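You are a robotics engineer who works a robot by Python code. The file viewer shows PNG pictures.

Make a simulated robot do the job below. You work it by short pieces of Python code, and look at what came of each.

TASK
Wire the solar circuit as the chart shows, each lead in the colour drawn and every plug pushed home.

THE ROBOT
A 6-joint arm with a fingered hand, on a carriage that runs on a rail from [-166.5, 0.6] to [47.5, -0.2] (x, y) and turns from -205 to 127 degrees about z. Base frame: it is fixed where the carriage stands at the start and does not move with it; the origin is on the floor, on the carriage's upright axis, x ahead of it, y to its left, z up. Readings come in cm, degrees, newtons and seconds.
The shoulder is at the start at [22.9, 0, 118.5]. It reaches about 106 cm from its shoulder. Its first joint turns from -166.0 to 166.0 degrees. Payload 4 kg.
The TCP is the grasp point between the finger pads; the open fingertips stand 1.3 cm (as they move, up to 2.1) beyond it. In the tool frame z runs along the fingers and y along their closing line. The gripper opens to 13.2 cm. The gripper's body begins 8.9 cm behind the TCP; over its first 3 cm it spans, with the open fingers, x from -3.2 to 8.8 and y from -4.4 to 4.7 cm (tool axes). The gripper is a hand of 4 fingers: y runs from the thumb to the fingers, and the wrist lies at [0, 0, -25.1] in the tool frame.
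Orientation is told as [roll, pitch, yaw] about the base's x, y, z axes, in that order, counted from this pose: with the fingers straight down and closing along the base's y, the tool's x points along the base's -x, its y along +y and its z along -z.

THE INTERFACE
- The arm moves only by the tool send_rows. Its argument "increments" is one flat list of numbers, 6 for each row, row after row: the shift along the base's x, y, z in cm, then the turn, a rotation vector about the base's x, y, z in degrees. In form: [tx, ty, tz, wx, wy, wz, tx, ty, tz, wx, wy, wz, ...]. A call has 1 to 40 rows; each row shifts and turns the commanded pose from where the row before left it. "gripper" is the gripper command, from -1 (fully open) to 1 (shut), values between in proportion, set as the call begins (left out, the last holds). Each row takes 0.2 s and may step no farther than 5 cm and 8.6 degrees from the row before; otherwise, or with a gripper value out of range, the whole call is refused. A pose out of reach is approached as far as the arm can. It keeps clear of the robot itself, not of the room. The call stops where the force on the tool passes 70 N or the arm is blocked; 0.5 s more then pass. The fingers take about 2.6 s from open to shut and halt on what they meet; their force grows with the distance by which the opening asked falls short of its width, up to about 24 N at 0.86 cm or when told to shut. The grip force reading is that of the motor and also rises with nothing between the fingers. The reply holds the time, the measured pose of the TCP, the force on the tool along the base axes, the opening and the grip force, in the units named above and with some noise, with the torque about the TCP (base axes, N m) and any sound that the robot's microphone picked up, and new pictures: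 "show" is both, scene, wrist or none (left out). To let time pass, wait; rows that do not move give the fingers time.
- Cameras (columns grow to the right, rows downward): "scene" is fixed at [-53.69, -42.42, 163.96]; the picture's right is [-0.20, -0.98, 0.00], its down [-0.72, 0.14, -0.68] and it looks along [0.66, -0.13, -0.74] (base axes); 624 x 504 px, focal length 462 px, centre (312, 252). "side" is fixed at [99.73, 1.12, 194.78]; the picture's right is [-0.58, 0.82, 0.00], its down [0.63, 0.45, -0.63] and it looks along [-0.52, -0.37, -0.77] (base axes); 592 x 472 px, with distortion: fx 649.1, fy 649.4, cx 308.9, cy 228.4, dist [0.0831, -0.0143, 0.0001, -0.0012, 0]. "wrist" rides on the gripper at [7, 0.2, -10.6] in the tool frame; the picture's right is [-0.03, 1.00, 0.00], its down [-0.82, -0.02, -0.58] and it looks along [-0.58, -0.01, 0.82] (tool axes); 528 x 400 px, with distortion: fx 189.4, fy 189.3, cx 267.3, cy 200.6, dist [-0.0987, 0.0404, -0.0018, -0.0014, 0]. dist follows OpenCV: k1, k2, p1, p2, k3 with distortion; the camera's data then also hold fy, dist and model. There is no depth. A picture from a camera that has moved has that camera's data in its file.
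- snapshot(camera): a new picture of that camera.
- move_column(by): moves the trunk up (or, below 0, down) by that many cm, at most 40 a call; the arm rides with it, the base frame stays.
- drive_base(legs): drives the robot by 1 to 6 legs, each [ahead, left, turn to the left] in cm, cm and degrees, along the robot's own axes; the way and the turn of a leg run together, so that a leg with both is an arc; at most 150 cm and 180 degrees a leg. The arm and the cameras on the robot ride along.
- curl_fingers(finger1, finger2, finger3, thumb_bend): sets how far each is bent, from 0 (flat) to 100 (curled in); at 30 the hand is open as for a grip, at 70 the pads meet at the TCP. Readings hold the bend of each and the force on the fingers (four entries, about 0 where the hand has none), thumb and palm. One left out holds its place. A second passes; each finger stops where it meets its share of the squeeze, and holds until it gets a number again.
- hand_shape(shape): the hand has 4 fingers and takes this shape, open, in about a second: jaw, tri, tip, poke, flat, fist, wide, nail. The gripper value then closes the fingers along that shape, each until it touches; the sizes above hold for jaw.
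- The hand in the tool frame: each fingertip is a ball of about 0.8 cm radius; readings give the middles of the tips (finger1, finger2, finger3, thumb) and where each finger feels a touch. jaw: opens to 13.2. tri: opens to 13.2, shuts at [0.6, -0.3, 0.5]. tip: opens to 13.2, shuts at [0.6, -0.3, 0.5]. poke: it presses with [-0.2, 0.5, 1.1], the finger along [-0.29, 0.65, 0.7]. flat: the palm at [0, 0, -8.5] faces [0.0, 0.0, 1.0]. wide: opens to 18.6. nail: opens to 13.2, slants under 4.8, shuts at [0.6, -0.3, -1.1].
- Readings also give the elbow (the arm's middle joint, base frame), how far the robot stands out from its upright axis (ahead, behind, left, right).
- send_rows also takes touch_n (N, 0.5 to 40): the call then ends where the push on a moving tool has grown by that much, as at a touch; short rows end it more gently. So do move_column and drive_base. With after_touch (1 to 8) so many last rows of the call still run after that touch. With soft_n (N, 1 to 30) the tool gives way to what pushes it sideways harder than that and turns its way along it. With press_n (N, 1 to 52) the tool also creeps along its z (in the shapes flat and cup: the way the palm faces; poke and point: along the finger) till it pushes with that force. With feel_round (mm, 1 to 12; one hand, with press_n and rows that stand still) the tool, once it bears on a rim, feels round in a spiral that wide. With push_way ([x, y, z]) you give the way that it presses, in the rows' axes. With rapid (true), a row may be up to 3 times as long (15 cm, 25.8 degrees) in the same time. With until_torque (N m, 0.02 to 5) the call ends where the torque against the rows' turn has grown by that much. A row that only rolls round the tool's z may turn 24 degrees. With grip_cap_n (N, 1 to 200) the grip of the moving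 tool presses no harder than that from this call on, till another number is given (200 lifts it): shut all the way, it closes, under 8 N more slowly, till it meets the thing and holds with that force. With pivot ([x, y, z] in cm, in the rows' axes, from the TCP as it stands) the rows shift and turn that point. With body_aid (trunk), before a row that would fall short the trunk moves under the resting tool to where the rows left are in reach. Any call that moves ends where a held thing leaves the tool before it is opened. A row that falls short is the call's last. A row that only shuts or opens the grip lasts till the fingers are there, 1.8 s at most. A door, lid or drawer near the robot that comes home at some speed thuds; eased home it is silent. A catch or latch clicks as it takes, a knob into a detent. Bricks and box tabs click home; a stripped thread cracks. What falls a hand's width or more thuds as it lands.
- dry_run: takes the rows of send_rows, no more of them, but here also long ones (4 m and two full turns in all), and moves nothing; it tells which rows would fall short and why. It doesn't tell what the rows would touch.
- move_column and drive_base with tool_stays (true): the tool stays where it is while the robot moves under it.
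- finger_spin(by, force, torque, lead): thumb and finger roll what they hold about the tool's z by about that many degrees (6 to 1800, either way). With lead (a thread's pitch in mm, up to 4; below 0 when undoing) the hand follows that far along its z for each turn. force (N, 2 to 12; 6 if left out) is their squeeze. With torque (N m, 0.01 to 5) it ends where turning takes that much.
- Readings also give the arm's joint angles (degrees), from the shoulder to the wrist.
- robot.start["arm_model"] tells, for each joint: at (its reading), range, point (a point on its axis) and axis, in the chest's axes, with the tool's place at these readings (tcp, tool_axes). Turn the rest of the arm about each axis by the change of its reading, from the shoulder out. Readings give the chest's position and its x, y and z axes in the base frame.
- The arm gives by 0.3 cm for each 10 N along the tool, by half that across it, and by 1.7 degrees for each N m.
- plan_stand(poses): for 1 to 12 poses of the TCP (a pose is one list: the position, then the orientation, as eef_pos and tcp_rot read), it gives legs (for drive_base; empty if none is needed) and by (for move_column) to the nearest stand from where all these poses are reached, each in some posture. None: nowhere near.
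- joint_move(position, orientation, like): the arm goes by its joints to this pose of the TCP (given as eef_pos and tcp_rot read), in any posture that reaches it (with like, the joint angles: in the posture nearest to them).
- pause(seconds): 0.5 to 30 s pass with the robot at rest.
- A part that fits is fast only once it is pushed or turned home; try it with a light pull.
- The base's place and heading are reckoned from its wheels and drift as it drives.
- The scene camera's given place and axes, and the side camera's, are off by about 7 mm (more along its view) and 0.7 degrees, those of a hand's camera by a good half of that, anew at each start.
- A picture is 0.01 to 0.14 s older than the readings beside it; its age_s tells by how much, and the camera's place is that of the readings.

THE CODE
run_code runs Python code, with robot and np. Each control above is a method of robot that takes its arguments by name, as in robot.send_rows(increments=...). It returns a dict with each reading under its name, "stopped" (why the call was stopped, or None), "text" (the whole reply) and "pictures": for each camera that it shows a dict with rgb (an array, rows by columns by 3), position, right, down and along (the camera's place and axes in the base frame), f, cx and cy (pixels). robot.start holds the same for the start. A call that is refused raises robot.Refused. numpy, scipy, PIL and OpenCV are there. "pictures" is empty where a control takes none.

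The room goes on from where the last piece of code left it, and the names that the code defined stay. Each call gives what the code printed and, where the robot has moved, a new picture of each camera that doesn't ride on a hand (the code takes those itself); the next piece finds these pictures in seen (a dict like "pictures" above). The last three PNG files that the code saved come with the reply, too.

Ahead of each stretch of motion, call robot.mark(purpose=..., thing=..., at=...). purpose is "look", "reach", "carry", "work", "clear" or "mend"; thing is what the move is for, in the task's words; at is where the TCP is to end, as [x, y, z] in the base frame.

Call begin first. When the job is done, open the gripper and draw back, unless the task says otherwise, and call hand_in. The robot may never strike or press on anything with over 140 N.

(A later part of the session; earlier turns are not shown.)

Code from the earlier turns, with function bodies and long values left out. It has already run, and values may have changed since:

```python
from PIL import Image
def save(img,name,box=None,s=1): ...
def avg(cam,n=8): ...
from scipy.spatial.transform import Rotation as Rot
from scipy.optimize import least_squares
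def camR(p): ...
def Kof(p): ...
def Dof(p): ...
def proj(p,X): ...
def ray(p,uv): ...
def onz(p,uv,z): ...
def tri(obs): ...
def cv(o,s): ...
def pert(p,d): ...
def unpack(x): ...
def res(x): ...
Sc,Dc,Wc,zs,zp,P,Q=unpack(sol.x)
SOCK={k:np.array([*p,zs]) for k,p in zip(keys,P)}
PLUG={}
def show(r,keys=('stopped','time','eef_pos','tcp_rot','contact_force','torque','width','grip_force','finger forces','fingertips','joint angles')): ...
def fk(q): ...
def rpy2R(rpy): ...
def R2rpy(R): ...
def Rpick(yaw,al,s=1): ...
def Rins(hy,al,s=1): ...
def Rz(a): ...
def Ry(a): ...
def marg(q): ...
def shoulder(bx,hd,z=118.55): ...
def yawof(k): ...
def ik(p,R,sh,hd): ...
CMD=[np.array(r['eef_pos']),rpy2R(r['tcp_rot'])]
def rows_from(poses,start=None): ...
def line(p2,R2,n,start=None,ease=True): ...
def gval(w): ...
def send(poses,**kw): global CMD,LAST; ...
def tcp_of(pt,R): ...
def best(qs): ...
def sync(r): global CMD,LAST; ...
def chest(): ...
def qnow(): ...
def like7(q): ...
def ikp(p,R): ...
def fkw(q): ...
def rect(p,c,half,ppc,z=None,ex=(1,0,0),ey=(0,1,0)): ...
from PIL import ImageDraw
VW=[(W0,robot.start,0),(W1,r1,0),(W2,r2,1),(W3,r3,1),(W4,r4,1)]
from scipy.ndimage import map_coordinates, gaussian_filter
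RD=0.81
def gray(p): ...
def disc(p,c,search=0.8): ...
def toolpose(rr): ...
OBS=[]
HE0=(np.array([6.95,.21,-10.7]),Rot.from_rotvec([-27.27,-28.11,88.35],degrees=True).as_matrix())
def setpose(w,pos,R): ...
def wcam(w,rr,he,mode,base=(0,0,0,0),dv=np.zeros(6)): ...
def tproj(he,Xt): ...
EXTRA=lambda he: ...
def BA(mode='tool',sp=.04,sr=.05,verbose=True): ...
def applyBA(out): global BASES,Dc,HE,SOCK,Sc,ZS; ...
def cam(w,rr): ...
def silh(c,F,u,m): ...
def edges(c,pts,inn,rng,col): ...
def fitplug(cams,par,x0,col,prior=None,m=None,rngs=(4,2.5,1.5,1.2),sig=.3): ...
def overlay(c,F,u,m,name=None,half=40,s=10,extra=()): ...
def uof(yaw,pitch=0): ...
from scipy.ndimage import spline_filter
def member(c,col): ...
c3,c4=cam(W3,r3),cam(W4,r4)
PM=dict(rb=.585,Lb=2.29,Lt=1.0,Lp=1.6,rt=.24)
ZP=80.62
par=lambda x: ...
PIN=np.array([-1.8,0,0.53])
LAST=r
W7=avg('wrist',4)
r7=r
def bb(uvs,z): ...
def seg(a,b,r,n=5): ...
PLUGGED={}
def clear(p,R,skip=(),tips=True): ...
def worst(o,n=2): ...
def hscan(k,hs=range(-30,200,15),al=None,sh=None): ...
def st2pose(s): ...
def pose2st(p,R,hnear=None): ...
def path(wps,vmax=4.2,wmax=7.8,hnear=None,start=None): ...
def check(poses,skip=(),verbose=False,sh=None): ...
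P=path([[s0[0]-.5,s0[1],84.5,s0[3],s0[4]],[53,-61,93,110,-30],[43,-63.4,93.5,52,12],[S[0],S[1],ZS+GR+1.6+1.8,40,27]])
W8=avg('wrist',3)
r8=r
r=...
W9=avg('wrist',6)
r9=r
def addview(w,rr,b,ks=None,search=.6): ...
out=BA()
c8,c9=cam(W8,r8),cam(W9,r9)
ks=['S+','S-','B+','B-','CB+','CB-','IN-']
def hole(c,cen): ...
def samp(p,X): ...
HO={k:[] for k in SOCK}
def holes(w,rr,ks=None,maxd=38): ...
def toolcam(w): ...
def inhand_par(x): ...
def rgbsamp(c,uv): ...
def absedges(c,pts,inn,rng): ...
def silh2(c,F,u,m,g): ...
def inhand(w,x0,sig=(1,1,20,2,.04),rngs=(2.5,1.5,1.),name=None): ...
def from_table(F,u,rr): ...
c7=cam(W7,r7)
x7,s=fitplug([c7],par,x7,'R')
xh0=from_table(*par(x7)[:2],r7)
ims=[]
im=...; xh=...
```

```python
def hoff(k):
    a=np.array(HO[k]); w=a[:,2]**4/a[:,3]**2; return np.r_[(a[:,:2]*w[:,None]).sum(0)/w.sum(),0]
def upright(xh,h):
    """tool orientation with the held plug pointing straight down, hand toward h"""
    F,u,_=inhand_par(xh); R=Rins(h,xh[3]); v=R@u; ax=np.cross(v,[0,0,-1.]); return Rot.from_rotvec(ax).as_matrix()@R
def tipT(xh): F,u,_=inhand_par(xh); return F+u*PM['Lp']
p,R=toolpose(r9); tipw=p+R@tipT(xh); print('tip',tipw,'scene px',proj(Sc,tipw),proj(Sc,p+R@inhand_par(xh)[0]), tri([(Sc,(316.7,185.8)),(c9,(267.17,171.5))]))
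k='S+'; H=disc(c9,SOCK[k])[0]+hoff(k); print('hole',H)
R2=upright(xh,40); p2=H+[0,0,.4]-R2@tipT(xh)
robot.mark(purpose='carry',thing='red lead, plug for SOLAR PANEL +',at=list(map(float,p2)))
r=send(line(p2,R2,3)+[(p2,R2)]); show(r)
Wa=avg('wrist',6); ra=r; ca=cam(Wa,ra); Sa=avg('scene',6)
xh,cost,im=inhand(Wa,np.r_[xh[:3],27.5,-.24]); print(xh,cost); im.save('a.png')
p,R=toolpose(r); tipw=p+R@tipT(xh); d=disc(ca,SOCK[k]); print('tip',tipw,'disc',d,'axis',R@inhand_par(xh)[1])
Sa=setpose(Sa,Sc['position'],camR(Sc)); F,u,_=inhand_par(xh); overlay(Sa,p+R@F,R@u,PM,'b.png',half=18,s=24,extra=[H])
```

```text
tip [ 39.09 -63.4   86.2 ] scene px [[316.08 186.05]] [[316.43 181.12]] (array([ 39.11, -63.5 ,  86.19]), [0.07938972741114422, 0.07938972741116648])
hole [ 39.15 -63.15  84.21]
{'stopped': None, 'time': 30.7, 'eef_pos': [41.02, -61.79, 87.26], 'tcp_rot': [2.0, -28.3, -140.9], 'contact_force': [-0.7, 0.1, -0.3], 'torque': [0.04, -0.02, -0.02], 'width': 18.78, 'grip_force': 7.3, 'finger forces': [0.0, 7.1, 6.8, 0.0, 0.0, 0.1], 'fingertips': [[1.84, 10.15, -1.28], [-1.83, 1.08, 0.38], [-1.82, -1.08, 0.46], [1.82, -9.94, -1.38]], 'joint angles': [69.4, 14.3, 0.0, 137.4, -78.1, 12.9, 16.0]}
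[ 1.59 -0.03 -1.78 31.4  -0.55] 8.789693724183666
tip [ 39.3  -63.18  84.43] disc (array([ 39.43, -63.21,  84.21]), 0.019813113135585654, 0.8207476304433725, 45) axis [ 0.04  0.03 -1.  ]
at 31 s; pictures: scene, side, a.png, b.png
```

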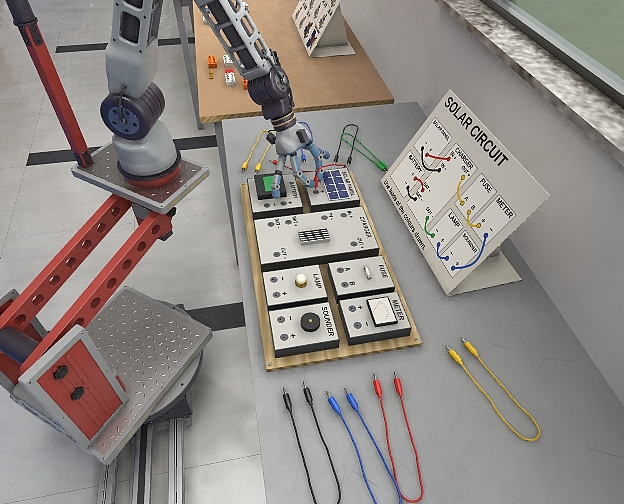

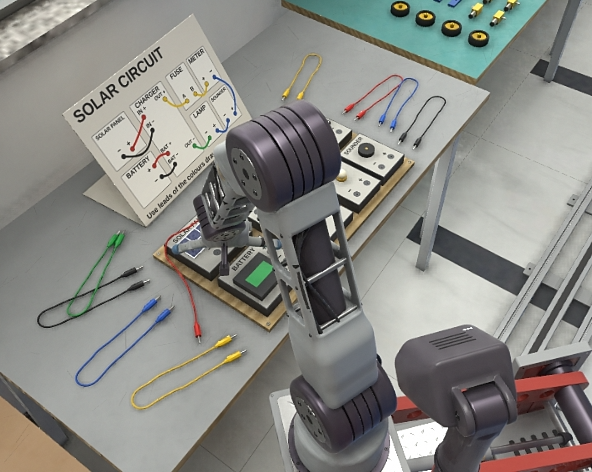

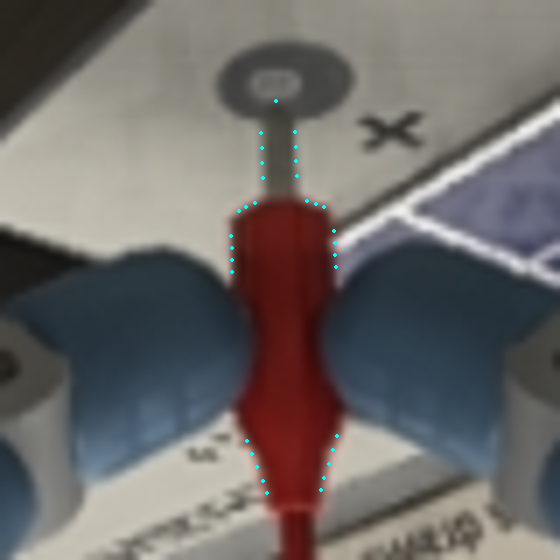

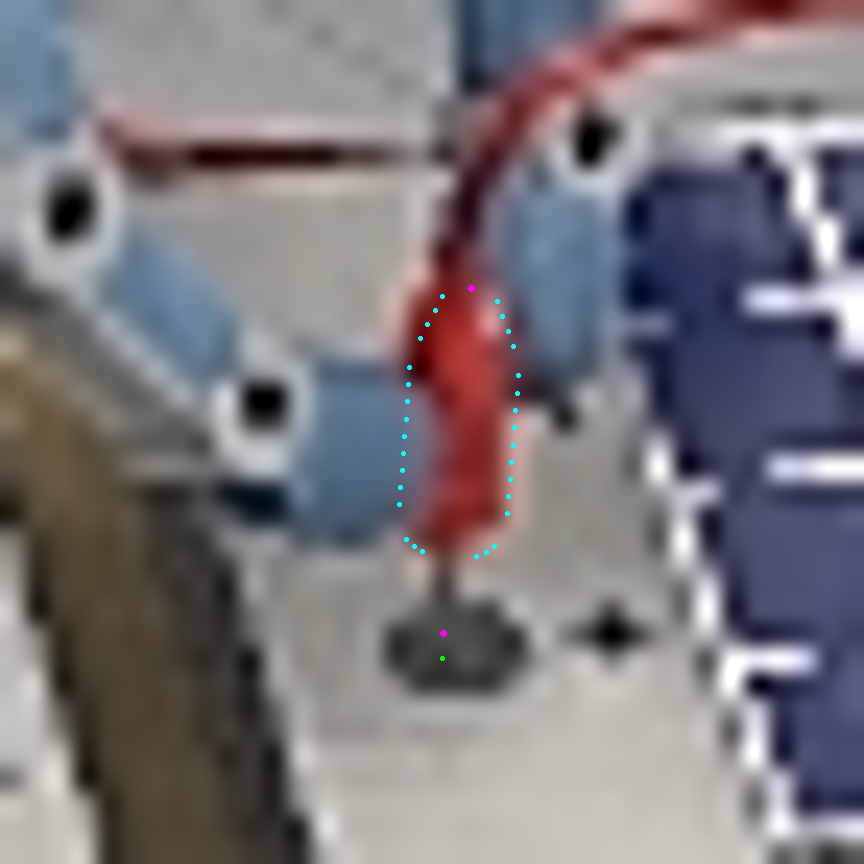

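```python
def inhand(w,x0,sig=(1,1,20,1.5,.03),rngs=(2.5,1.5,1.),name=None,usetip=True):
    c=toolcam(w); x=np.array(x0,float); x0=x.copy()
    for rng in rngs:
        Q,n,wt=absedges(c,*silh2(c,*inhand_par(x),x[0]),rng); wt=np.clip(wt/.2,0,1)
        if not usetip: wt[-3:]=0
        def f(y):
            e=((proj(c,silh2(c,*inhand_par(y),x[0])[0])-Q)*n).sum(1)*wt/.35
            return np.r_[np.sign(e)*1.2*np.sqrt(np.log1p((e/1.2)**2)),(y-x0)/sig]
        s=least_squares(f,x); x=s.x
    F,u,m=inhand_par(x)
    u0=proj(c,F-u*.4)[0]; o=np.array([int(u0[0]-40),int(u0[1]-40)]); im=Image.fromarray(c['rgb']).crop((*o,*(o+80))).resize((560,560),Image.BICUBIC); d=ImageDraw.Draw(im)
    for q in (proj(c,silh2(c,F,u,m,0)[0])-o+.5)*7: d.ellipse([q[0]-1.5,q[1]-1.5,q[0]+1.5,q[1]+1.5],fill=(0,255,255))
    if name: im.save(name)
    return x,s.cost,im
xh,cost,im=inhand(Wa,[1.49,-.04,-1.97,28.2,-.25],usetip=False); print(xh,cost)
p,R=toolpose(ra); tipw=p+R@tipT(xh); Ha=d[0]+hoff(k); print(tipw,Ha,H, 'cmd-meas',CMD[0]-p)
e=((Ha+H)/2-tipw); e[2]=0; print('corr',e)
robot.mark(purpose='work',thing='red lead, plug into SOLAR PANEL +',at=list(map(float,CMD[0]+e-[0,0,2])))
p0,R0c=CMD
r=send([(p0+e,R0c)]+[(p0+e-[0,0,.2*i],R0c) for i in range(1,9)],touch_n=4); print(r['text'])
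p,R=toolpose(r); print('tip',p+R@tipT(xh))
Wb=avg('wrist',4); rb=r; x2,cost,im=inhand(Wb,xh,usetip=False,name='a.png'); print(x2)
```

```text
[ 1.5  -0.03 -1.75 26.61 -0.26] 6.756857606912308
[ 39.31 -63.17  84.56] [ 39.35 -63.08  84.21] [ 39.15 -63.15  84.21] cmd-meas [-0.23 -0.05  0.06]
corr [-0.07  0.05  0.  ]
time: 33.3
eef_pos: [40.8, -61.9, 85.95]
tcp_rot: [2.0, -28.4, -140.9]
contact_force: [0.2, 0.5, 1.2]
torque: [0.0, 0.0, 0.0]
width: 18.78
grip_force: 7.6
shape: fingers
bend: [2.0, 69.0, 69.0, 0.0]
finger forces: [0.0, 8.5, 7.2, 0.1, 0.0, 0.1]
fingertips: [[1.84, 10.15, -1.28], [-1.83, 1.08, 0.38], [-1.82, -1.08, 0.46], [1.82, -9.94, -1.38]]
touch: [-, [-1.85, 0.54, 0.36], [-2.0, -0.6, 0.54], -]
joint angles: [69.5, 16.2, 0.0, 138.0, -89.5, 12.6, 27.5]
elbow: [56.17, -34.9, 140.14]
joints allow a turn about the tool's z of: [150.0, -200.0]
trunk travel left (down, up): [-32.0, 30.8]
robot x, y, heading: [37.89, -0.5, -39.8]
stands out: [53.6, 183.1, 30.9, 155.6]
chest position: [61.52, -20.0, 100.48]
chest axes: [[0.7662, -0.6426, 0.0], [0.6426, 0.7662, 0.0], [0.0, 0.0, 1.0]]
stopped in row 9: the force on the tool changed by as much as was asked; the commanded pose now lies on the row's line, as far along as the tool got
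tip [ 39.09 -63.28  83.25]
[ 1.43 -0.03 -1.37 27.14 -0.26]
at 33 s; pictures: scene, side, a.png
```

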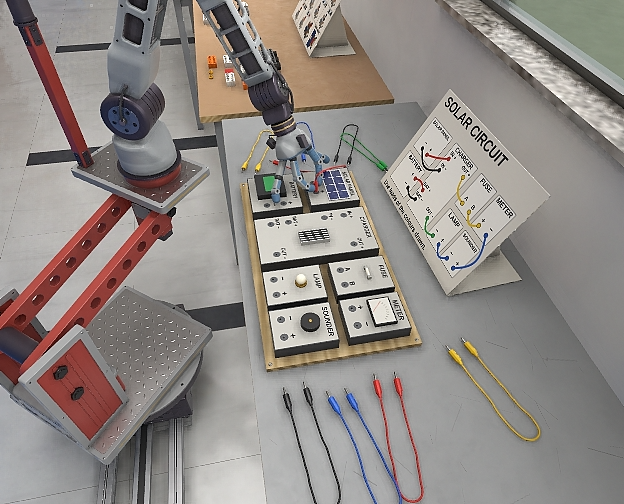

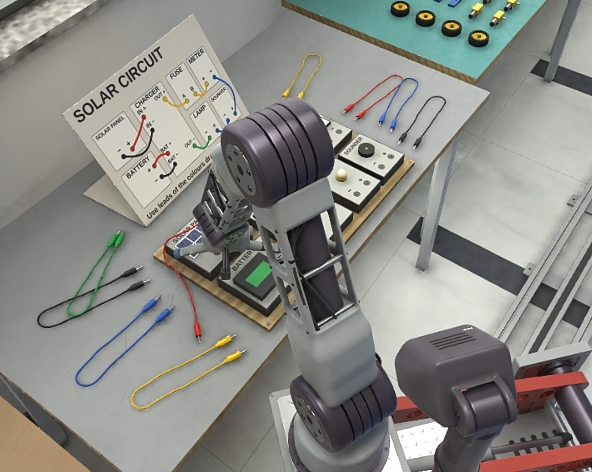

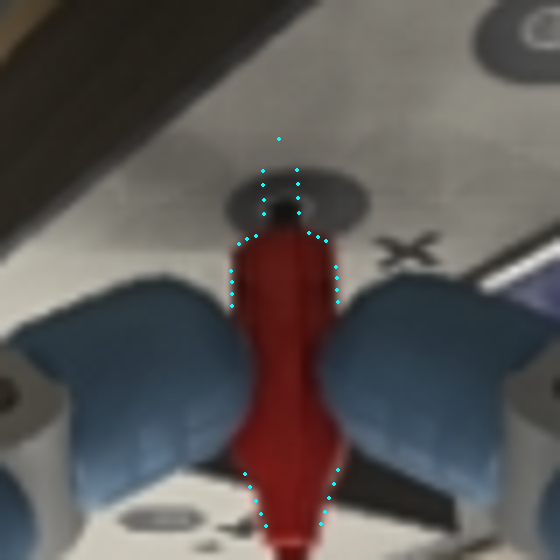

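```python
def still(n): return [(CMD[0].copy(),CMD[1].copy())]*n
r=send(still(6),press_n=12,push_way=[0,0,-1]); print(r['text'])
p,R=toolpose(r); 
Wb=avg('wrist',4); rb=r; x2,cost,im=inhand(Wb,xh,usetip=False,name='a.png'); print(x2,'front',p+R@inhand_par(x2)[0])
```

```text
time: 34.8
eef_pos: [40.81, -61.86, 85.51]
tcp_rot: [1.9, -28.8, -140.9]
contact_force: [1.5, 0.3, 9.7]
mean force: [1.12, 0.42, 6.96]
torque: [-0.12, 0.17, 0.02]
width: 18.78
grip_force: 9.3
shape: fingers
bend: [2.0, 69.0, 69.0, 0.0]
finger forces: [0.1, 10.2, 8.9, 0.0, 0.0, 0.0]
fingertips: [[1.84, 10.15, -1.28], [-1.83, 1.08, 0.38], [-1.81, -1.05, 0.29], [1.82, -9.94, -1.38]]
touch: [-, [-1.93, 0.46, 0.35], [-2.04, -0.61, 0.4], -]
joint angles: [69.4, 16.8, 0.0, 138.2, -95.0, 12.8, 33.1]
elbow: [56.33, -35.14, 139.78]
joints allow a turn about the tool's z of: [140.0, -210.0]
trunk travel left (down, up): [-32.0, 30.8]
robot x, y, heading: [37.89, -0.5, -39.8]
stands out: [53.6, 183.1, 30.9, 155.6]
chest position: [61.52, -19.98, 100.48]
chest axes: [[0.7662, -0.6426, 0.0001], [0.6426, 0.7662, -0.0002], [0.0, 0.0002, 1.0]]
[ 1.31 -0.03 -2.24 27.02 -0.26] front [ 39.14 -63.19  84.61]
at 35 s; pictures: scene, side, a.png
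```

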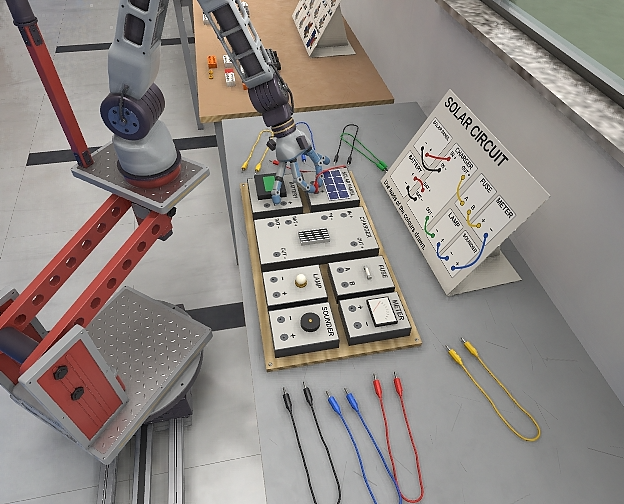

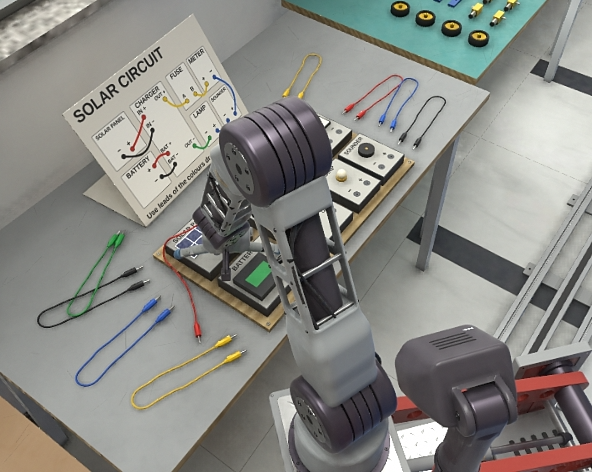

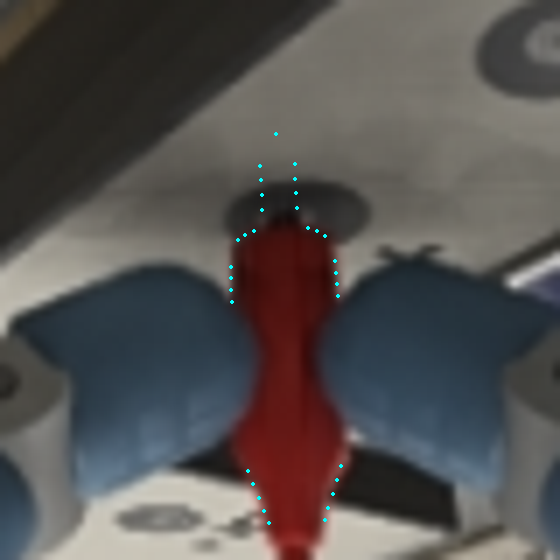

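```python
r=send(still(7),press_n=16,push_way=[0,0,-1]); print(r['text'])
p,R=toolpose(r); 
Wb=avg('wrist',4); rb=r; x2,cost,im=inhand(Wb,x2,usetip=False,name='a.png'); print(x2,'front',p+R@inhand_par(x2)[0])
```

```text
time: 36.5
eef_pos: [40.83, -61.75, 84.9]
tcp_rot: [2.0, -29.0, -140.9]
contact_force: [3.3, 1.5, 13.4]
mean force: [2.54, 1.29, 10.34]
torque: [-0.13, 0.19, 0.01]
width: 18.78
grip_force: 10.9
shape: fingers
bend: [2.0, 70.0, 70.0, 0.0]
finger forces: [0.1, 10.9, 9.6, 0.0, 0.5, 0.0]
fingertips: [[1.84, 10.15, -1.28], [-1.79, 0.99, 0.33], [-1.79, -1.04, 0.32], [1.82, -10.07, -1.44]]
touch: [-, [-2.0, 0.47, 0.37], [-2.16, -0.58, 0.36], [2.17, -10.1, -0.83]]
joint angles: [69.3, 17.8, 0.0, 138.6, -101.1, 13.2, 39.5]
elbow: [56.16, -36.03, 139.63]
joints allow a turn about the tool's z of: [130.0, -210.0]
trunk travel left (down, up): [-32.0, 30.8]
robot x, y, heading: [37.89, -0.5, -39.8]
stands out: [53.6, 183.1, 30.9, 155.6]
chest position: [61.52, -19.97, 100.48]
chest axes: [[0.7661, -0.6427, 0.0002], [0.6427, 0.7661, -0.0003], [0.0001, 0.0003, 1.0]]
heard: snap
[ 1.03 -0.04 -1.88 28.05 -0.25] front [ 39.19 -63.06  84.28]
at 37 s; pictures: scene, side, a.png
```

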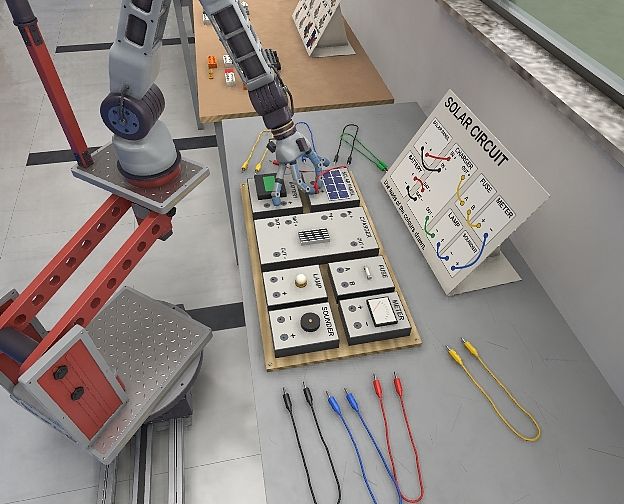

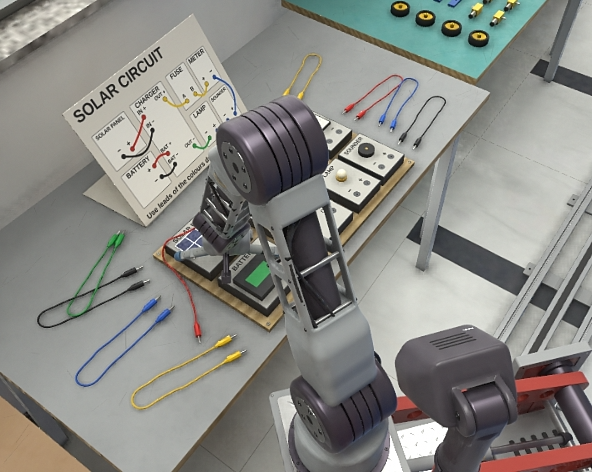

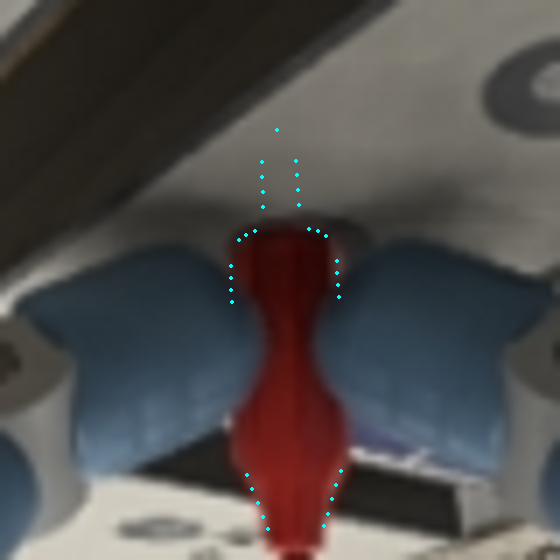

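```python
robot.mark(purpose='work',thing='red plug in SOLAR PANEL +, light pull',at=list(map(float,CMD[0]+[0,0,.5])))
p0,Rc=CMD
r=send([(p0+[0,0,.25*i],Rc) for i in (1,2,3)]+[(p0+[0,0,.75],Rc)]*2); print(r['text'])
p,R=toolpose(r); 
Wb=avg('wrist',4); rb=r; x2,cost,im=inhand(Wb,x2,usetip=False,name='a.png'); print(x2,'front',p+R@inhand_par(x2)[0])
```

```text
time: 37.6
eef_pos: [40.86, -61.71, 85.05]
tcp_rot: [1.9, -28.2, -140.9]
contact_force: [2.9, 0.6, 0.4]
mean force: [3.41, 1.2, 0.37]
torque: [0.0, 0.01, 0.03]
width: 18.78
grip_force: 7.7
shape: fingers
bend: [2.0, 69.0, 70.0, 0.0]
finger forces: [0.0, 8.3, 6.8, 0.0, 0.0, 0.1]
fingertips: [[1.84, 10.15, -1.28], [-1.75, 1.1, 0.35], [-1.79, -1.04, 0.32], [1.82, -10.0, -1.4]]
touch: [-, [-2.02, 0.61, 0.37], [-2.04, -0.53, 0.45], -]
joint angles: [69.6, 17.4, 0.0, 138.3, -96.1, 12.6, 34.2]
elbow: [55.96, -35.42, 139.84]
joints allow a turn about the tool's z of: [140.0, -210.0]
trunk travel left (down, up): [-32.0, 30.8]
robot x, y, heading: [37.89, -0.5, -39.8]
stands out: [53.5, 183.1, 30.9, 155.6]
chest position: [61.52, -20.0, 100.47]
chest axes: [[0.7662, -0.6426, 0.0], [0.6426, 0.7662, -0.0001], [0.0001, 0.0, 1.0]]
[ 1.13  0.02 -1.2  29.44 -0.24] front [ 39.3  -63.05  84.3 ]
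at 38 s; pictures: scene, side, a.png
```

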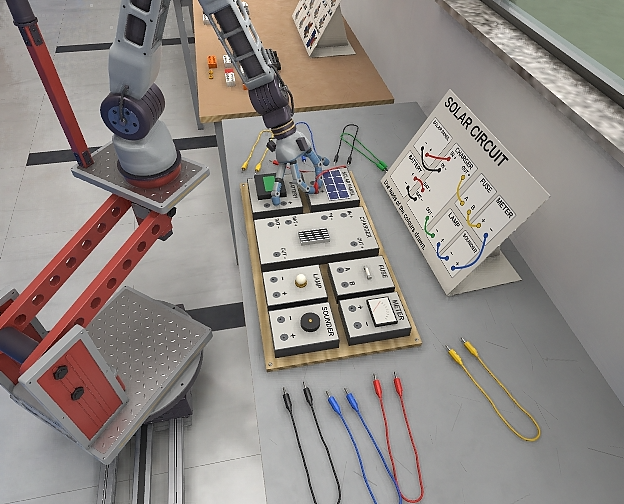

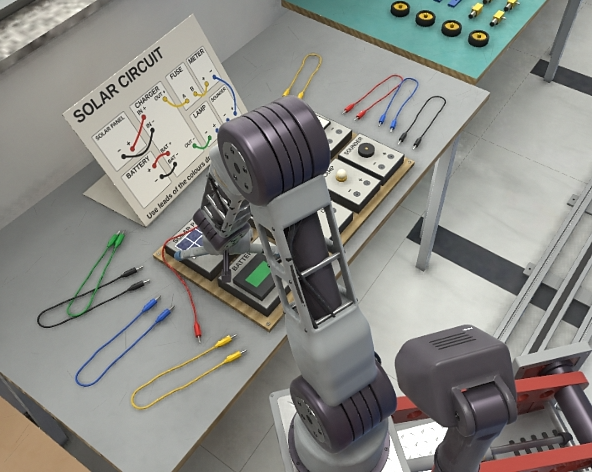

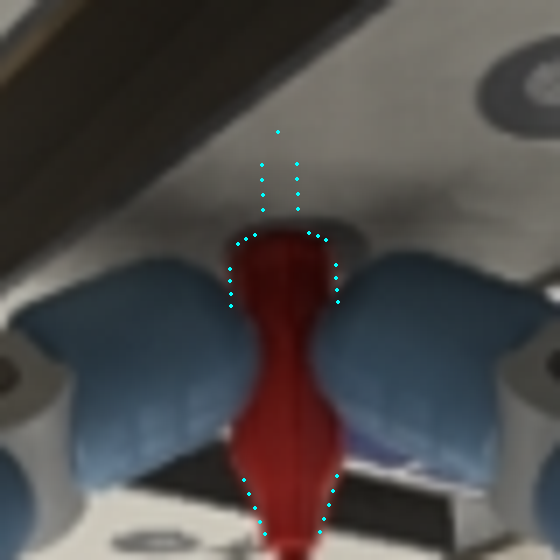

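```python
p0,Rc=CMD
r=send([(p0+[.08,.03,.2],Rc)]*3); print(r['contact_force'],r.get('mean force'),r['eef_pos'],r.get('heard'),list(r.keys()))
if r['mean force'][2]<-1.8:
    robot.mark(purpose='clear',thing='red plug in SOLAR PANEL +',at=list(map(float,CMD[0]+[1,1,6])))
    r=sync(robot.curl_fingers(finger2=63,finger3=63)); show(r)
Wb=avg('wrist',4); rb=r; save(Wb['rgb'],'a.png',None,2)
save(avg('side',3)['rgb'],'b.png',(130,190,290,380),5)
```

```text
[1.7, 0.4, -3.6] [1.7, 0.65, -3.86] [40.92, -61.78, 85.15] None ['stopped', 'text', 'time', 'eef_pos', 'tcp_rot', 'contact_force', 'mean force', 'torque', 'width', 'grip_force', 'shape', 'bend', 'finger forces', 'fingertips', 'touch', 'joint angles', 'elbow', "joints allow a turn about the tool's z of", 'trunk travel left (down, up)', 'robot x, y, heading', 'stands out', 'chest position', 'chest axes', 'pictures']
{'stopped': None, 'time': 39.4, 'eef_pos': [40.89, -61.65, 85.23], 'tcp_rot': [2.0, -28.4, -140.9], 'contact_force': [-0.1, 0.7, 0.5], 'torque': [0.01, -0.02, -0.03], 'width': 18.78, 'grip_force': 0.0, 'finger forces': [0.1, 0.0, 0.0, 0.1, 0.0, 0.1], 'fingertips': [[1.84, 10.15, -1.28], [-1.76, 2.0, 0.51], [-1.77, -2.08, 0.43], [1.82, -10.0, -1.4]], 'joint angles': [69.5, 17.1, 0.0, 138.2, -94.4, 12.6, 32.5]}
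at 39 s; pictures: scene, side, a.png, b.png
```

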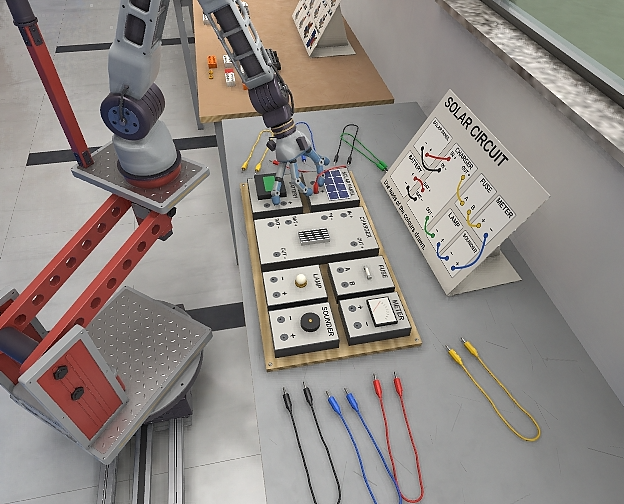

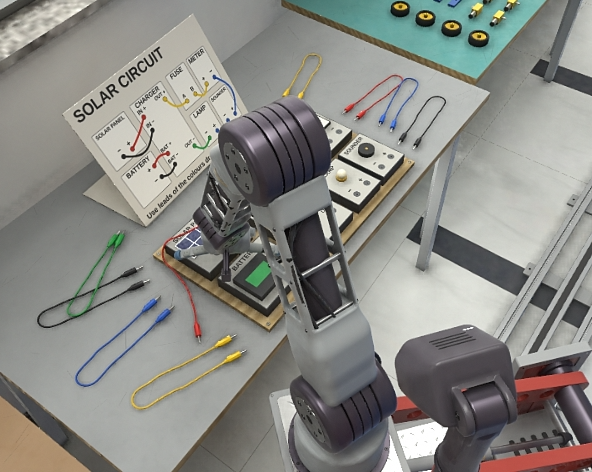

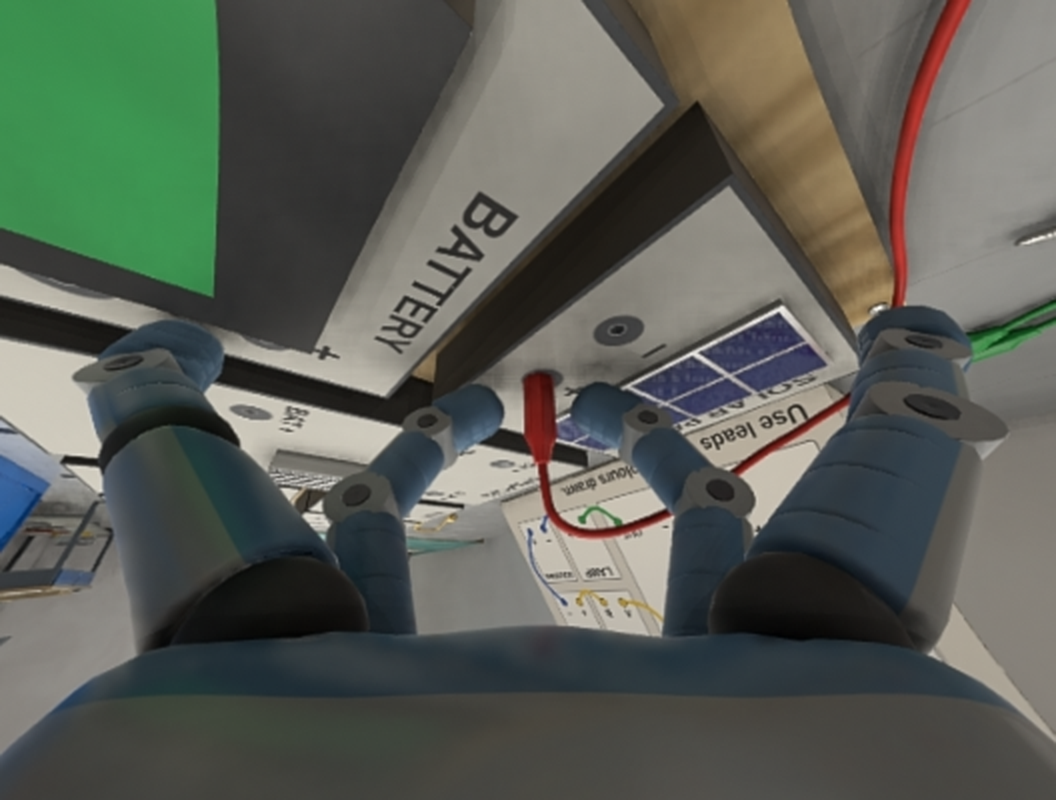

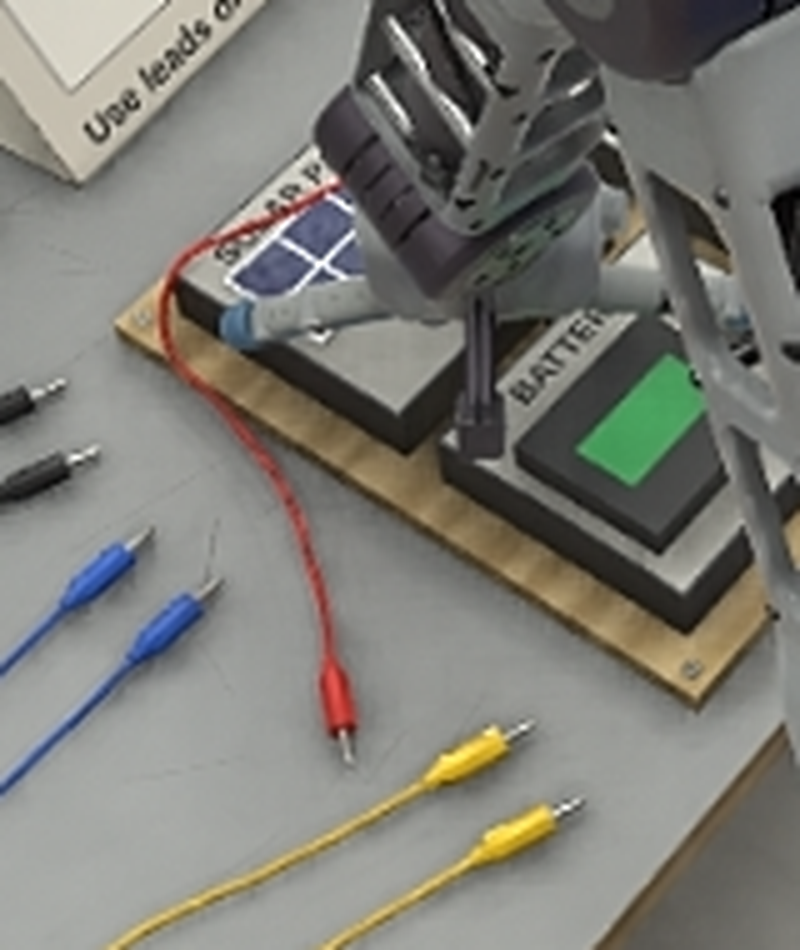

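```python
PLUGGED['S+']='R'
def fixcam(name,n=4):
    w=avg(name,n); b=Sc if name=='scene' else Dc; return setpose(w,b['position'],camR(b))
def guess(c,tip,rear,z=None):
    z=z or ZP; t=onz(c,tip,z)[0]; r_=onz(c,rear,z)[0]; u=(t-r_)/np.linalg.norm(t-r_); F=(t+r_)/2+u*(4.89/2-1.6); return np.array([F[0],F[1],np.degrees(np.arctan2(u[1],u[0]))])
def parz(z): return lambda x:(np.array([x[0],x[1],z]),uof(x[2]),PM)
Dn=fixcam('side'); e=cv((130,190),5)
x=guess(Dn,e(349,765),e(332,660)); print(x); x,s=fitplug([Dn],par,x,'R',rngs=(2,1.5,1)); print(x,s.cost)
GR=1.75
def pickst(x,al,z=None,gr=None): F,u,_=par(x); g=F-u*(gr or GR); return np.array([g[0],g[1],(z or 80.04)+.8,x[2],al-90])
def pscan(x,als=(20,24,27,30,35,40),z=None,sh=None,skip=('table',)):
    for al in als:
        p,R=st2pose(pickst(x,al,z)); qs=ik(p,R,*(sh or chest())); print(al,[np.round(q).astype(int).tolist() for q in qs],worst(clear(p,R,skip),3))
pscan(x)
```

```text
[ 59.25 -54.8   49.69]
[ 59.51 -54.5   51.5 ] 11.296444169172268
20 [[68, 53, 100, 19, 96, -81], [68, 53, 100, -161, -96, 99]] [('modules', -0.6), ('solar', 0.3), ('board', 0.8)]
24 [[68, 51, 102, 19, 92, -81], [68, 51, 102, -161, -92, 99]] [('modules', -0.0), ('board', 1.1), ('solar', 1.3)]
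27 [[68, 49, 103, 19, 89, -80], [68, 49, 103, -161, -89, 100]] [('modules', 0.4), ('board', 1.3), ('battery', 1.5)]
30 [[68, 47, 105, 18, 87, -80], [68, 47, 105, -162, -87, 100]] [('modules', 0.9), ('board', 1.5), ('battery', 1.7)]
35 [[67, 44, 107, 18, 82, -80], [67, 44, 107, -162, -82, 100]] [('modules', 1.4), ('board', 1.8), ('battery', 2.0)]
40 [[66, 41, 110, 17, 77, -79], [66, 41, 110, -163, -77, 101]] [('modules', 1.6), ('board', 2.1), ('battery', 2.3)]
at 39 s; pictures: none, as the robot has not moved
```

```python
AL=26
for zsh,rad in((88.5,32.7),):
    sh=(np.array([37.9+rad*.766,-.3-rad*.643,zsh]),-40.)
    for k in('IN+','S-','IN-','O+','B+','CB+'): hscan(k,range(0,121,15),sh=sh)
    for k in ['pY1','pB2','pK2','pK1','pG1']:
        R=Rpick(yawof(k),24); print(k,np.round(ik(tcp_of(PLUG[k][0]*.4+PLUG[k][1]*.6,R),R,*sh)[0]))
```

```text
IN+ 0 [ 74  20 105 -33  48  -3] [('plug S+', 2.7), ('solar', 4.9)]
IN+ 15 [ 76  17 110 -31  39 -19] [('plug S+', 2.8), ('sink', 4.1)]
IN+ 30 [ 79  15 114 -26  31 -39] [('plug S+', 2.1), ('sink', 2.3)]
IN+ 45 [ 83  13 116 -12  26 -68] [('sink', -0.2), ('solar', 0.9)]
IN+ 60 [  87   13  116    7   25 -103] [('sink', -0.4), ('solar', 0.5)]
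IN+ 75 [  91   14  115   23   30 -134] [('sink', -0.2), ('plug S+', 0.3)]
IN+ 90 [  95   16  111   31   37 -157] [('plug S+', -1.0), ('solar', 1.4)]
IN+ 105 [  97   20  107   33   46 -173] [('plug S+', 0.5), ('solar', 2.9)]
IN+ 120 [ 98  23 101  32  55 174] [('solar', 3.2), ('plug S+', 3.3)]
S- 0 [ 59  10 120 -34  50  13] [('battery', -0.7), ('solar', 0.9)]
S- 15 [ 61   6 125 -36  42   0] [('battery', -0.7), ('solar', 1.0)]
S- 30 [ 64   3 129 -35  34 -17] [('battery', -0.7), ('solar', 1.1)]
S- 45 [ 68   0 132 -27  26 -41] [('battery', -0.7), ('solar', 1.3)]
S- 60 [ 73  -1 134  -8  21 -77] [('plug S+', 1.0), ('battery', 1.2)]
S- 75 [  79   -1  133   16   23 -118] [('plug S+', 0.1), ('solar', 1.9)]
S- 90 [  84    1  131   31   29 -149] [('plug S+', -0.8), ('solar', 2.2)]
S- 105 [  88    4  128   36   37 -170] [('plug S+', -1.2), ('solar', 1.9)]
S- 120 [ 90   8 124  35  45 175] [('plug S+', -0.6), ('battery', 1.4)]
IN- 0 [ 76  15 113 -34  45  -3] [('solar', 2.1), ('plug S+', 2.7)]
IN- 15 [ 79  12 118 -32  36 -20] [('solar', 0.6), ('plug S+', 3.2)]
IN- 30 [ 82  10 121 -25  28 -42] [('solar', 0.5), ('plug S+', 1.7)]
IN- 45 [ 87   8 123  -9  24 -74] [('plug S+', 0.0), ('solar', 0.5)]
IN- 60 [  91    8  122   12   24 -112] [('plug S+', -1.3), ('sink', 0.1)]
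IN- 75 [  96   10  121   27   30 -142] [('sink', -0.2), ('plug S+', -0.0)]
IN- 90 [  99   12  117   33   38 -163] [('sink', 1.1), ('plug S+', 2.5)]
IN- 105 [ 101   16  112   34   46 -179] [('battery', 0.8), ('sink', 1.3)]
IN- 120 [102  20 107  32  55 169] [('sink', 1.8), ('battery', 1.9)]
O+ 0 [ 83  26  96 -30  47 -15] [('sink', -0.4), ('solar', 6.5)]
O+ 15 [ 86  23 101 -27  38 -32] [('sink', -0.1), ('plug S+', 6.0)]
O+ 30 [ 89  21 104 -18  32 -56] [('sink', 2.2), ('fuse', 5.8)]
O+ 45 [ 93  20 105  -2  28 -86] [('sink', 4.0), ('lamp', 4.1)]
O+ 60 [  96   21  104   14   30 -117] [('lamp', 3.9), ('fuse', 4.5)]
O+ 75 [ 100   23  102   25   36 -142] [('fuse', 3.8), ('sink', 4.3)]
O+ 90 [ 102   25   97   29   45 -161] [('fuse', 3.0), ('sink', 3.2)]
O+ 105 [ 104   29   91   30   54 -176] [('fuse', 0.5), ('sink', 2.1)]
O+ 120 [105  33  84  29  63 172] [('fuse', 0.0), ('sink', 0.5)]
B+ 0 [ 73   2 131 -36  43   4] [('plug S+', 0.0), ('battery', 1.2)]
B+ 15 [ 76  -2 135 -36  35 -13] [('battery', 1.1), ('plug S+', 2.2)]
B+ 30 [ 80  -5 138 -29  27 -37] [('battery', 0.6), ('plug S+', 4.4)]
B+ 45 [ 86  -6 139 -10  21 -72] [('battery', 0.1), ('plug S+', 5.6)]
B+ 60 [  93   -6  139   15   22 -116] [('battery', -0.5), ('plug S+', 6.4)]
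B+ 75 [  99   -4  138   31   28 -149] [('battery', -0.7), ('plug S+', 7.3)]
B+ 90 [ 103   -1  134   36   36 -171] [('battery', -0.7), ('sink', 4.9)]
B+ 105 [106   2 130  36  44 174] [('battery', -0.6), ('sink', 2.1)]
B+ 120 [107   6 125  34  52 161] [('battery', 0.0), ('sink', 0.3)]
CB+ 0 [ 82   6 126 -36  39  -6] [('solar', 2.0), ('plug S+', 2.9)]
CB+ 15 [ 86   3 130 -33  31 -25] [('plug S+', 1.3), ('solar', 2.5)]
CB+ 30 [ 90   1 132 -21  24 -53] [('plug S+', 1.2), ('battery', 3.4)]
CB+ 45 [ 96   0 133   1  21 -92] [('battery', 1.8), ('plug S+', 3.2)]
CB+ 60 [ 101    1  132   23   24 -130] [('battery', -0.4), ('sink', 3.2)]
CB+ 75 [ 106    3  129   33   32 -157] [('battery', -0.7), ('sink', 2.7)]
CB+ 90 [ 109    6  126   36   40 -175] [('battery', -0.7), ('sink', 2.0)]
CB+ 105 [111  10 121  35  48 171] [('battery', -0.1), ('sink', 1.4)]
CB+ 120 [111  14 115  32  56 159] [('sink', 1.3), ('battery', 2.5)]
pY1 [  24.   23.  135.  -37.   83. -104.]
pB2 [  29.   35.  110.  -55.   84. -121.]
pK2 [  38.   49.   79.  -49.   99. -130.]
pK1 [  36.   46.   88.  -47.   97. -126.]
pG1 [  41.   38.  103.  -85.   63. -133.]
at 39 s; pictures: none, as the robot has not moved
```

```python
al=29; s0=pose2st(*CMD); hv=uof(s0[3]); t=pickst(x,al); print(s0,t)
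P=path([[*(s0[:3]+hv*1.6+[0,0,2.6]),s0[3],s0[4]],[*(s0[:3]+hv*6+[0,0,9]),42,12],[54,-56.5,97.5,48,-35],[t[0],t[1],t[2]+15.3,t[3],t[4]]])
if check(P,skip=('S+',)):
    robot.mark(purpose='clear',thing='red plug in SOLAR PANEL +',at=list(map(float,P[3][0])))
    r=send(P[:4]); show(r,('stopped','eef_pos','contact_force'))
    robot.mark(purpose='reach',thing='second plug of the red lead',at=list(map(float,st2pose(t)[0])))
    r=send(P[4:]); show(r); Wc_=avg('wrist',3); save(Wc_['rgb'],'a.png',None,2); rc_=r
```

```text
[ 39.48 -62.82  85.62  40.05  28.41] [ 58.42 -55.87  80.84  51.5  -61.  ]
rows 14 margin 8.0 max step 32.0 min|J5| 15.0 end [ 68  32 103  19 103 -75] [('battery', 1.5), ('modules', 2.1), ('solar', 2.8)]
{'stopped': None, 'eef_pos': [45.82, -57.65, 95.22], 'contact_force': [-1.2, 0.2, 0.3]}
{'stopped': None, 'time': 43.4, 'eef_pos': [58.71, -55.63, 98.18], 'tcp_rot': [-0.1, 61.2, -128.6], 'contact_force': [1.2, -0.1, -0.3], 'torque': [0.05, 0.01, 0.02], 'width': 18.78, 'grip_force': 0.0, 'finger forces': [0.1, 0.1, 0.0, 0.1, 0.0, 0.0], 'fingertips': [[1.84, 10.15, -1.28], [-1.76, 2.0, 0.51], [-1.77, -2.08, 0.43], [1.82, -10.0, -1.4]], 'joint angles': [67.4, 32.5, 0.0, 102.8, 19.0, 103.5, -74.8]}
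at 43 s; pictures: scene, side, a.png
```

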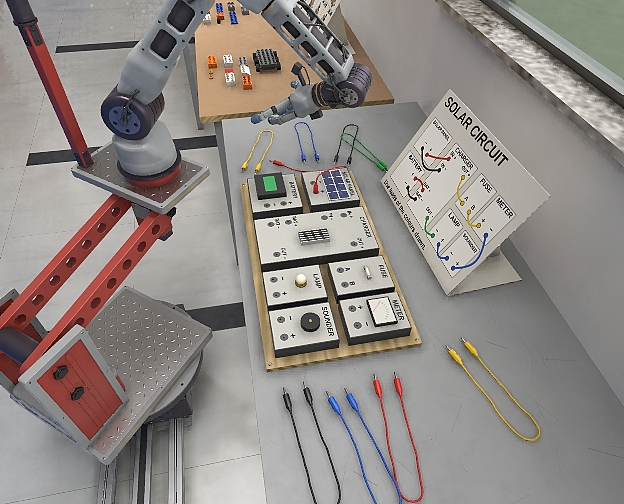

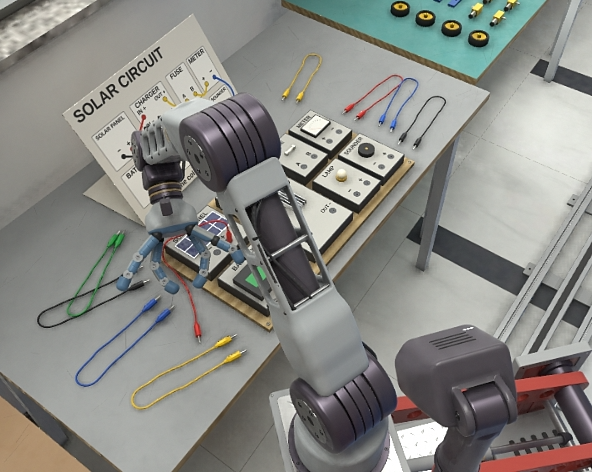

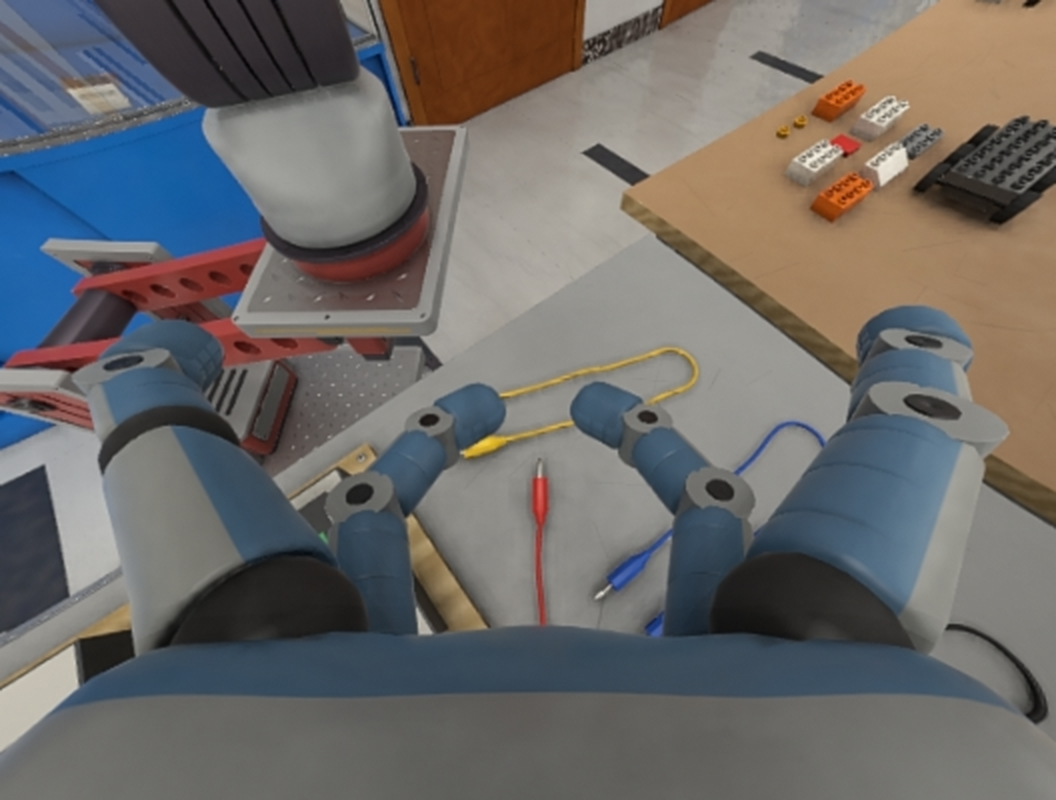

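```python
c=cam(Wc_,rc_)
print('plate corner',tri([(c,(432/2-.5,322/2-.5)),(Sc,(209,167))]), tri([(Dc,(270,399)),(Sc,(209,167))]))
print('table edge',onz(c,(440/2,368/2),80.04),onz(c,(600/2,265/2),80.04))
```

```text
plate corner (array([ 61.02, -35.98,  79.8 ]), [0.020594125870087385, 0.02059412587009143]) (array([ 61.23, -35.67,  79.51]), [0.3229478142228138, 0.3229478142228298])
table edge [[ 58.8  -41.24  80.04]] [[ 78.56 -41.28  80.04]]
at 43 s; pictures: none, as the robot has not moved
```

```python
r=sync(robot.move_column(by=-12)); show(r,('stopped','eef_pos','tcp_rot','contact_force','joint angles','chest position'))
def look(n=4):
    w=avg('wrist',n); return w,cam(w,LAST)
def measure_plug(x,col,z=None,name='a.png',rngs=(5,3,1.5,1.2)):
    w,c=look(); pz=parz(z or ZP); x2,s=fitplug([c],pz,x,col,rngs=rngs); overlay(c,*pz(x2),name,half=60,s=6); print('plug',x2,'cost',round(s.cost,1)); return x2
x,s=fitplug([c],par,x,'R'); print(x)
x=measure_plug(x,'R')
```

```text
{'stopped': None, 'eef_pos': [58.73, -55.65, 86.11], 'tcp_rot': [-0.1, 61.2, -128.7], 'contact_force': [0.1, -0.9, -0.3], 'joint angles': [68.5, 32.1, 0.0, 103.6, 18.1, 103.2, -75.7], 'chest position': [62.43, -20.72, 88.59]}
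[ 59.27 -54.79  51.4 ]
plug [ 59.28 -54.74  51.68] cost 4.2
at 45 s; pictures: scene, side, a.png
```

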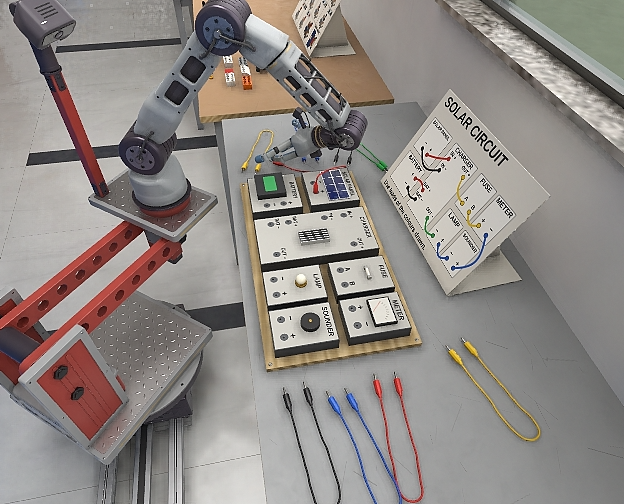

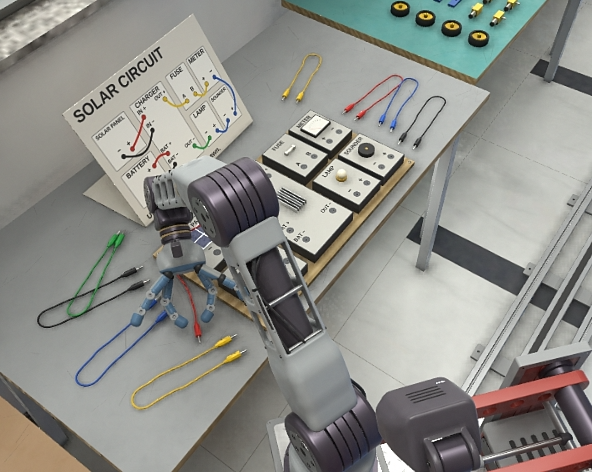

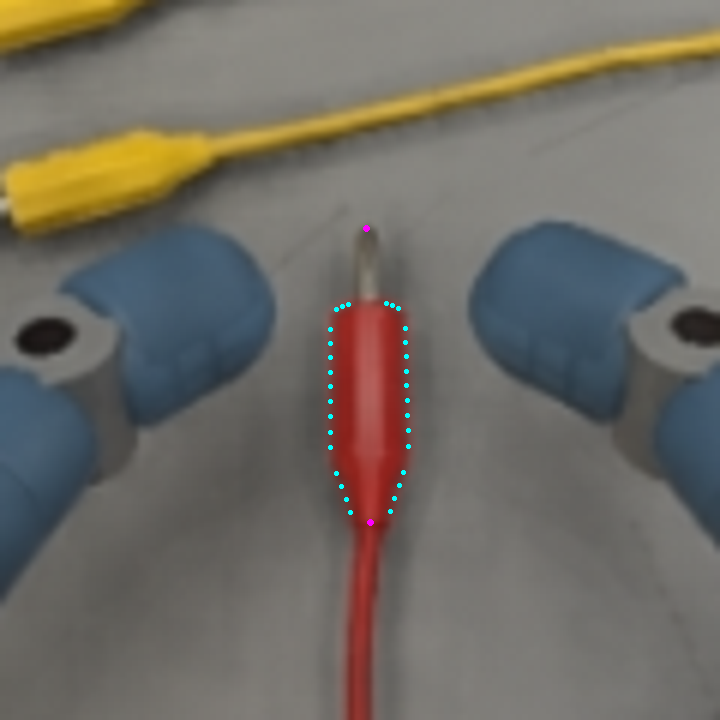

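```python
GR=1.85
def grab(x,al,col,thing,zsurf=80.04,side=0,gr=None,close=True):
    global XH,LAST
    t=pickst(x,al,zsurf,gr); p,R=st2pose(t); p=p+R[:,1]*side
    robot.mark(purpose='reach',thing=thing,at=list(map(float,p)))
    dz=CMD[0][2]-p[2]; n=max(2,int(np.ceil((dz-1.2)/.5)))
    P=line(p+[0,0,min(1.2,dz*.5)],R,n,ease=False)+[(p+[0,0,h],R) for h in (.8,.45,.2,0,-.15,-.3) if h<min(1.2,dz*.5)]
    r=send(P,touch_n=2.5); pm,Rm=toolpose(r); zp_=(pm+Rm@PIN)[2]; print('touch',r['stopped'] is not None,'pinch z',round(zp_,2),r['contact_force'],r['finger forces'])
    if zp_>zsurf+.8+.2 or not close:
        w,c=look(); save(w['rgb'],'a.png',None,2); print('NOT CLOSED'); return False
    return shut(x,col,zsurf,gr)
def shut(x,col,zsurf=80.04,gr=None):
    global XH,LAST
    r=robot.curl_fingers(finger2=80,finger3=80); sync(r); print(r['finger forces'],r['fingertips'][1:3],r.get('touch'))
    w,c=look(); pm,Rm=toolpose(r); pz=parz(zsurf+.58); F,u,_=pz(x); x0=from_table(F,u,r); x0[1]=0
    XH,cost,im=inhand(w,x0,sig=(1,1,20,.4,.02),rngs=(3,2,1.2),name='a.png',usetip=False); print('in hand',x0,'->',XH,round(cost,1)); return r['grip_force']>4
grab(x,29,'R','second plug of the red lead')
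```

```text
touch True pinch z 80.86 [-0.6, 0.4, 0.6] [0.0, 0.0, 1.5, 0.0, 0.0, 0.1]
[0.0, 6.4, 5.2, 0.1, 0.0, 0.0] [[-1.84, 0.6, 0.17], [-1.81, -1.58, 0.53]] [None, [-1.94, 0.05, 0.15], [-2.12, -1.13, 0.49], None]
in hand [ 1.93  0.    0.36 29.2  -0.22] -> [ 1.52 -0.17  0.03 29.19 -0.22] 21.9
at 49 s; pictures: scene, side, a.png
```

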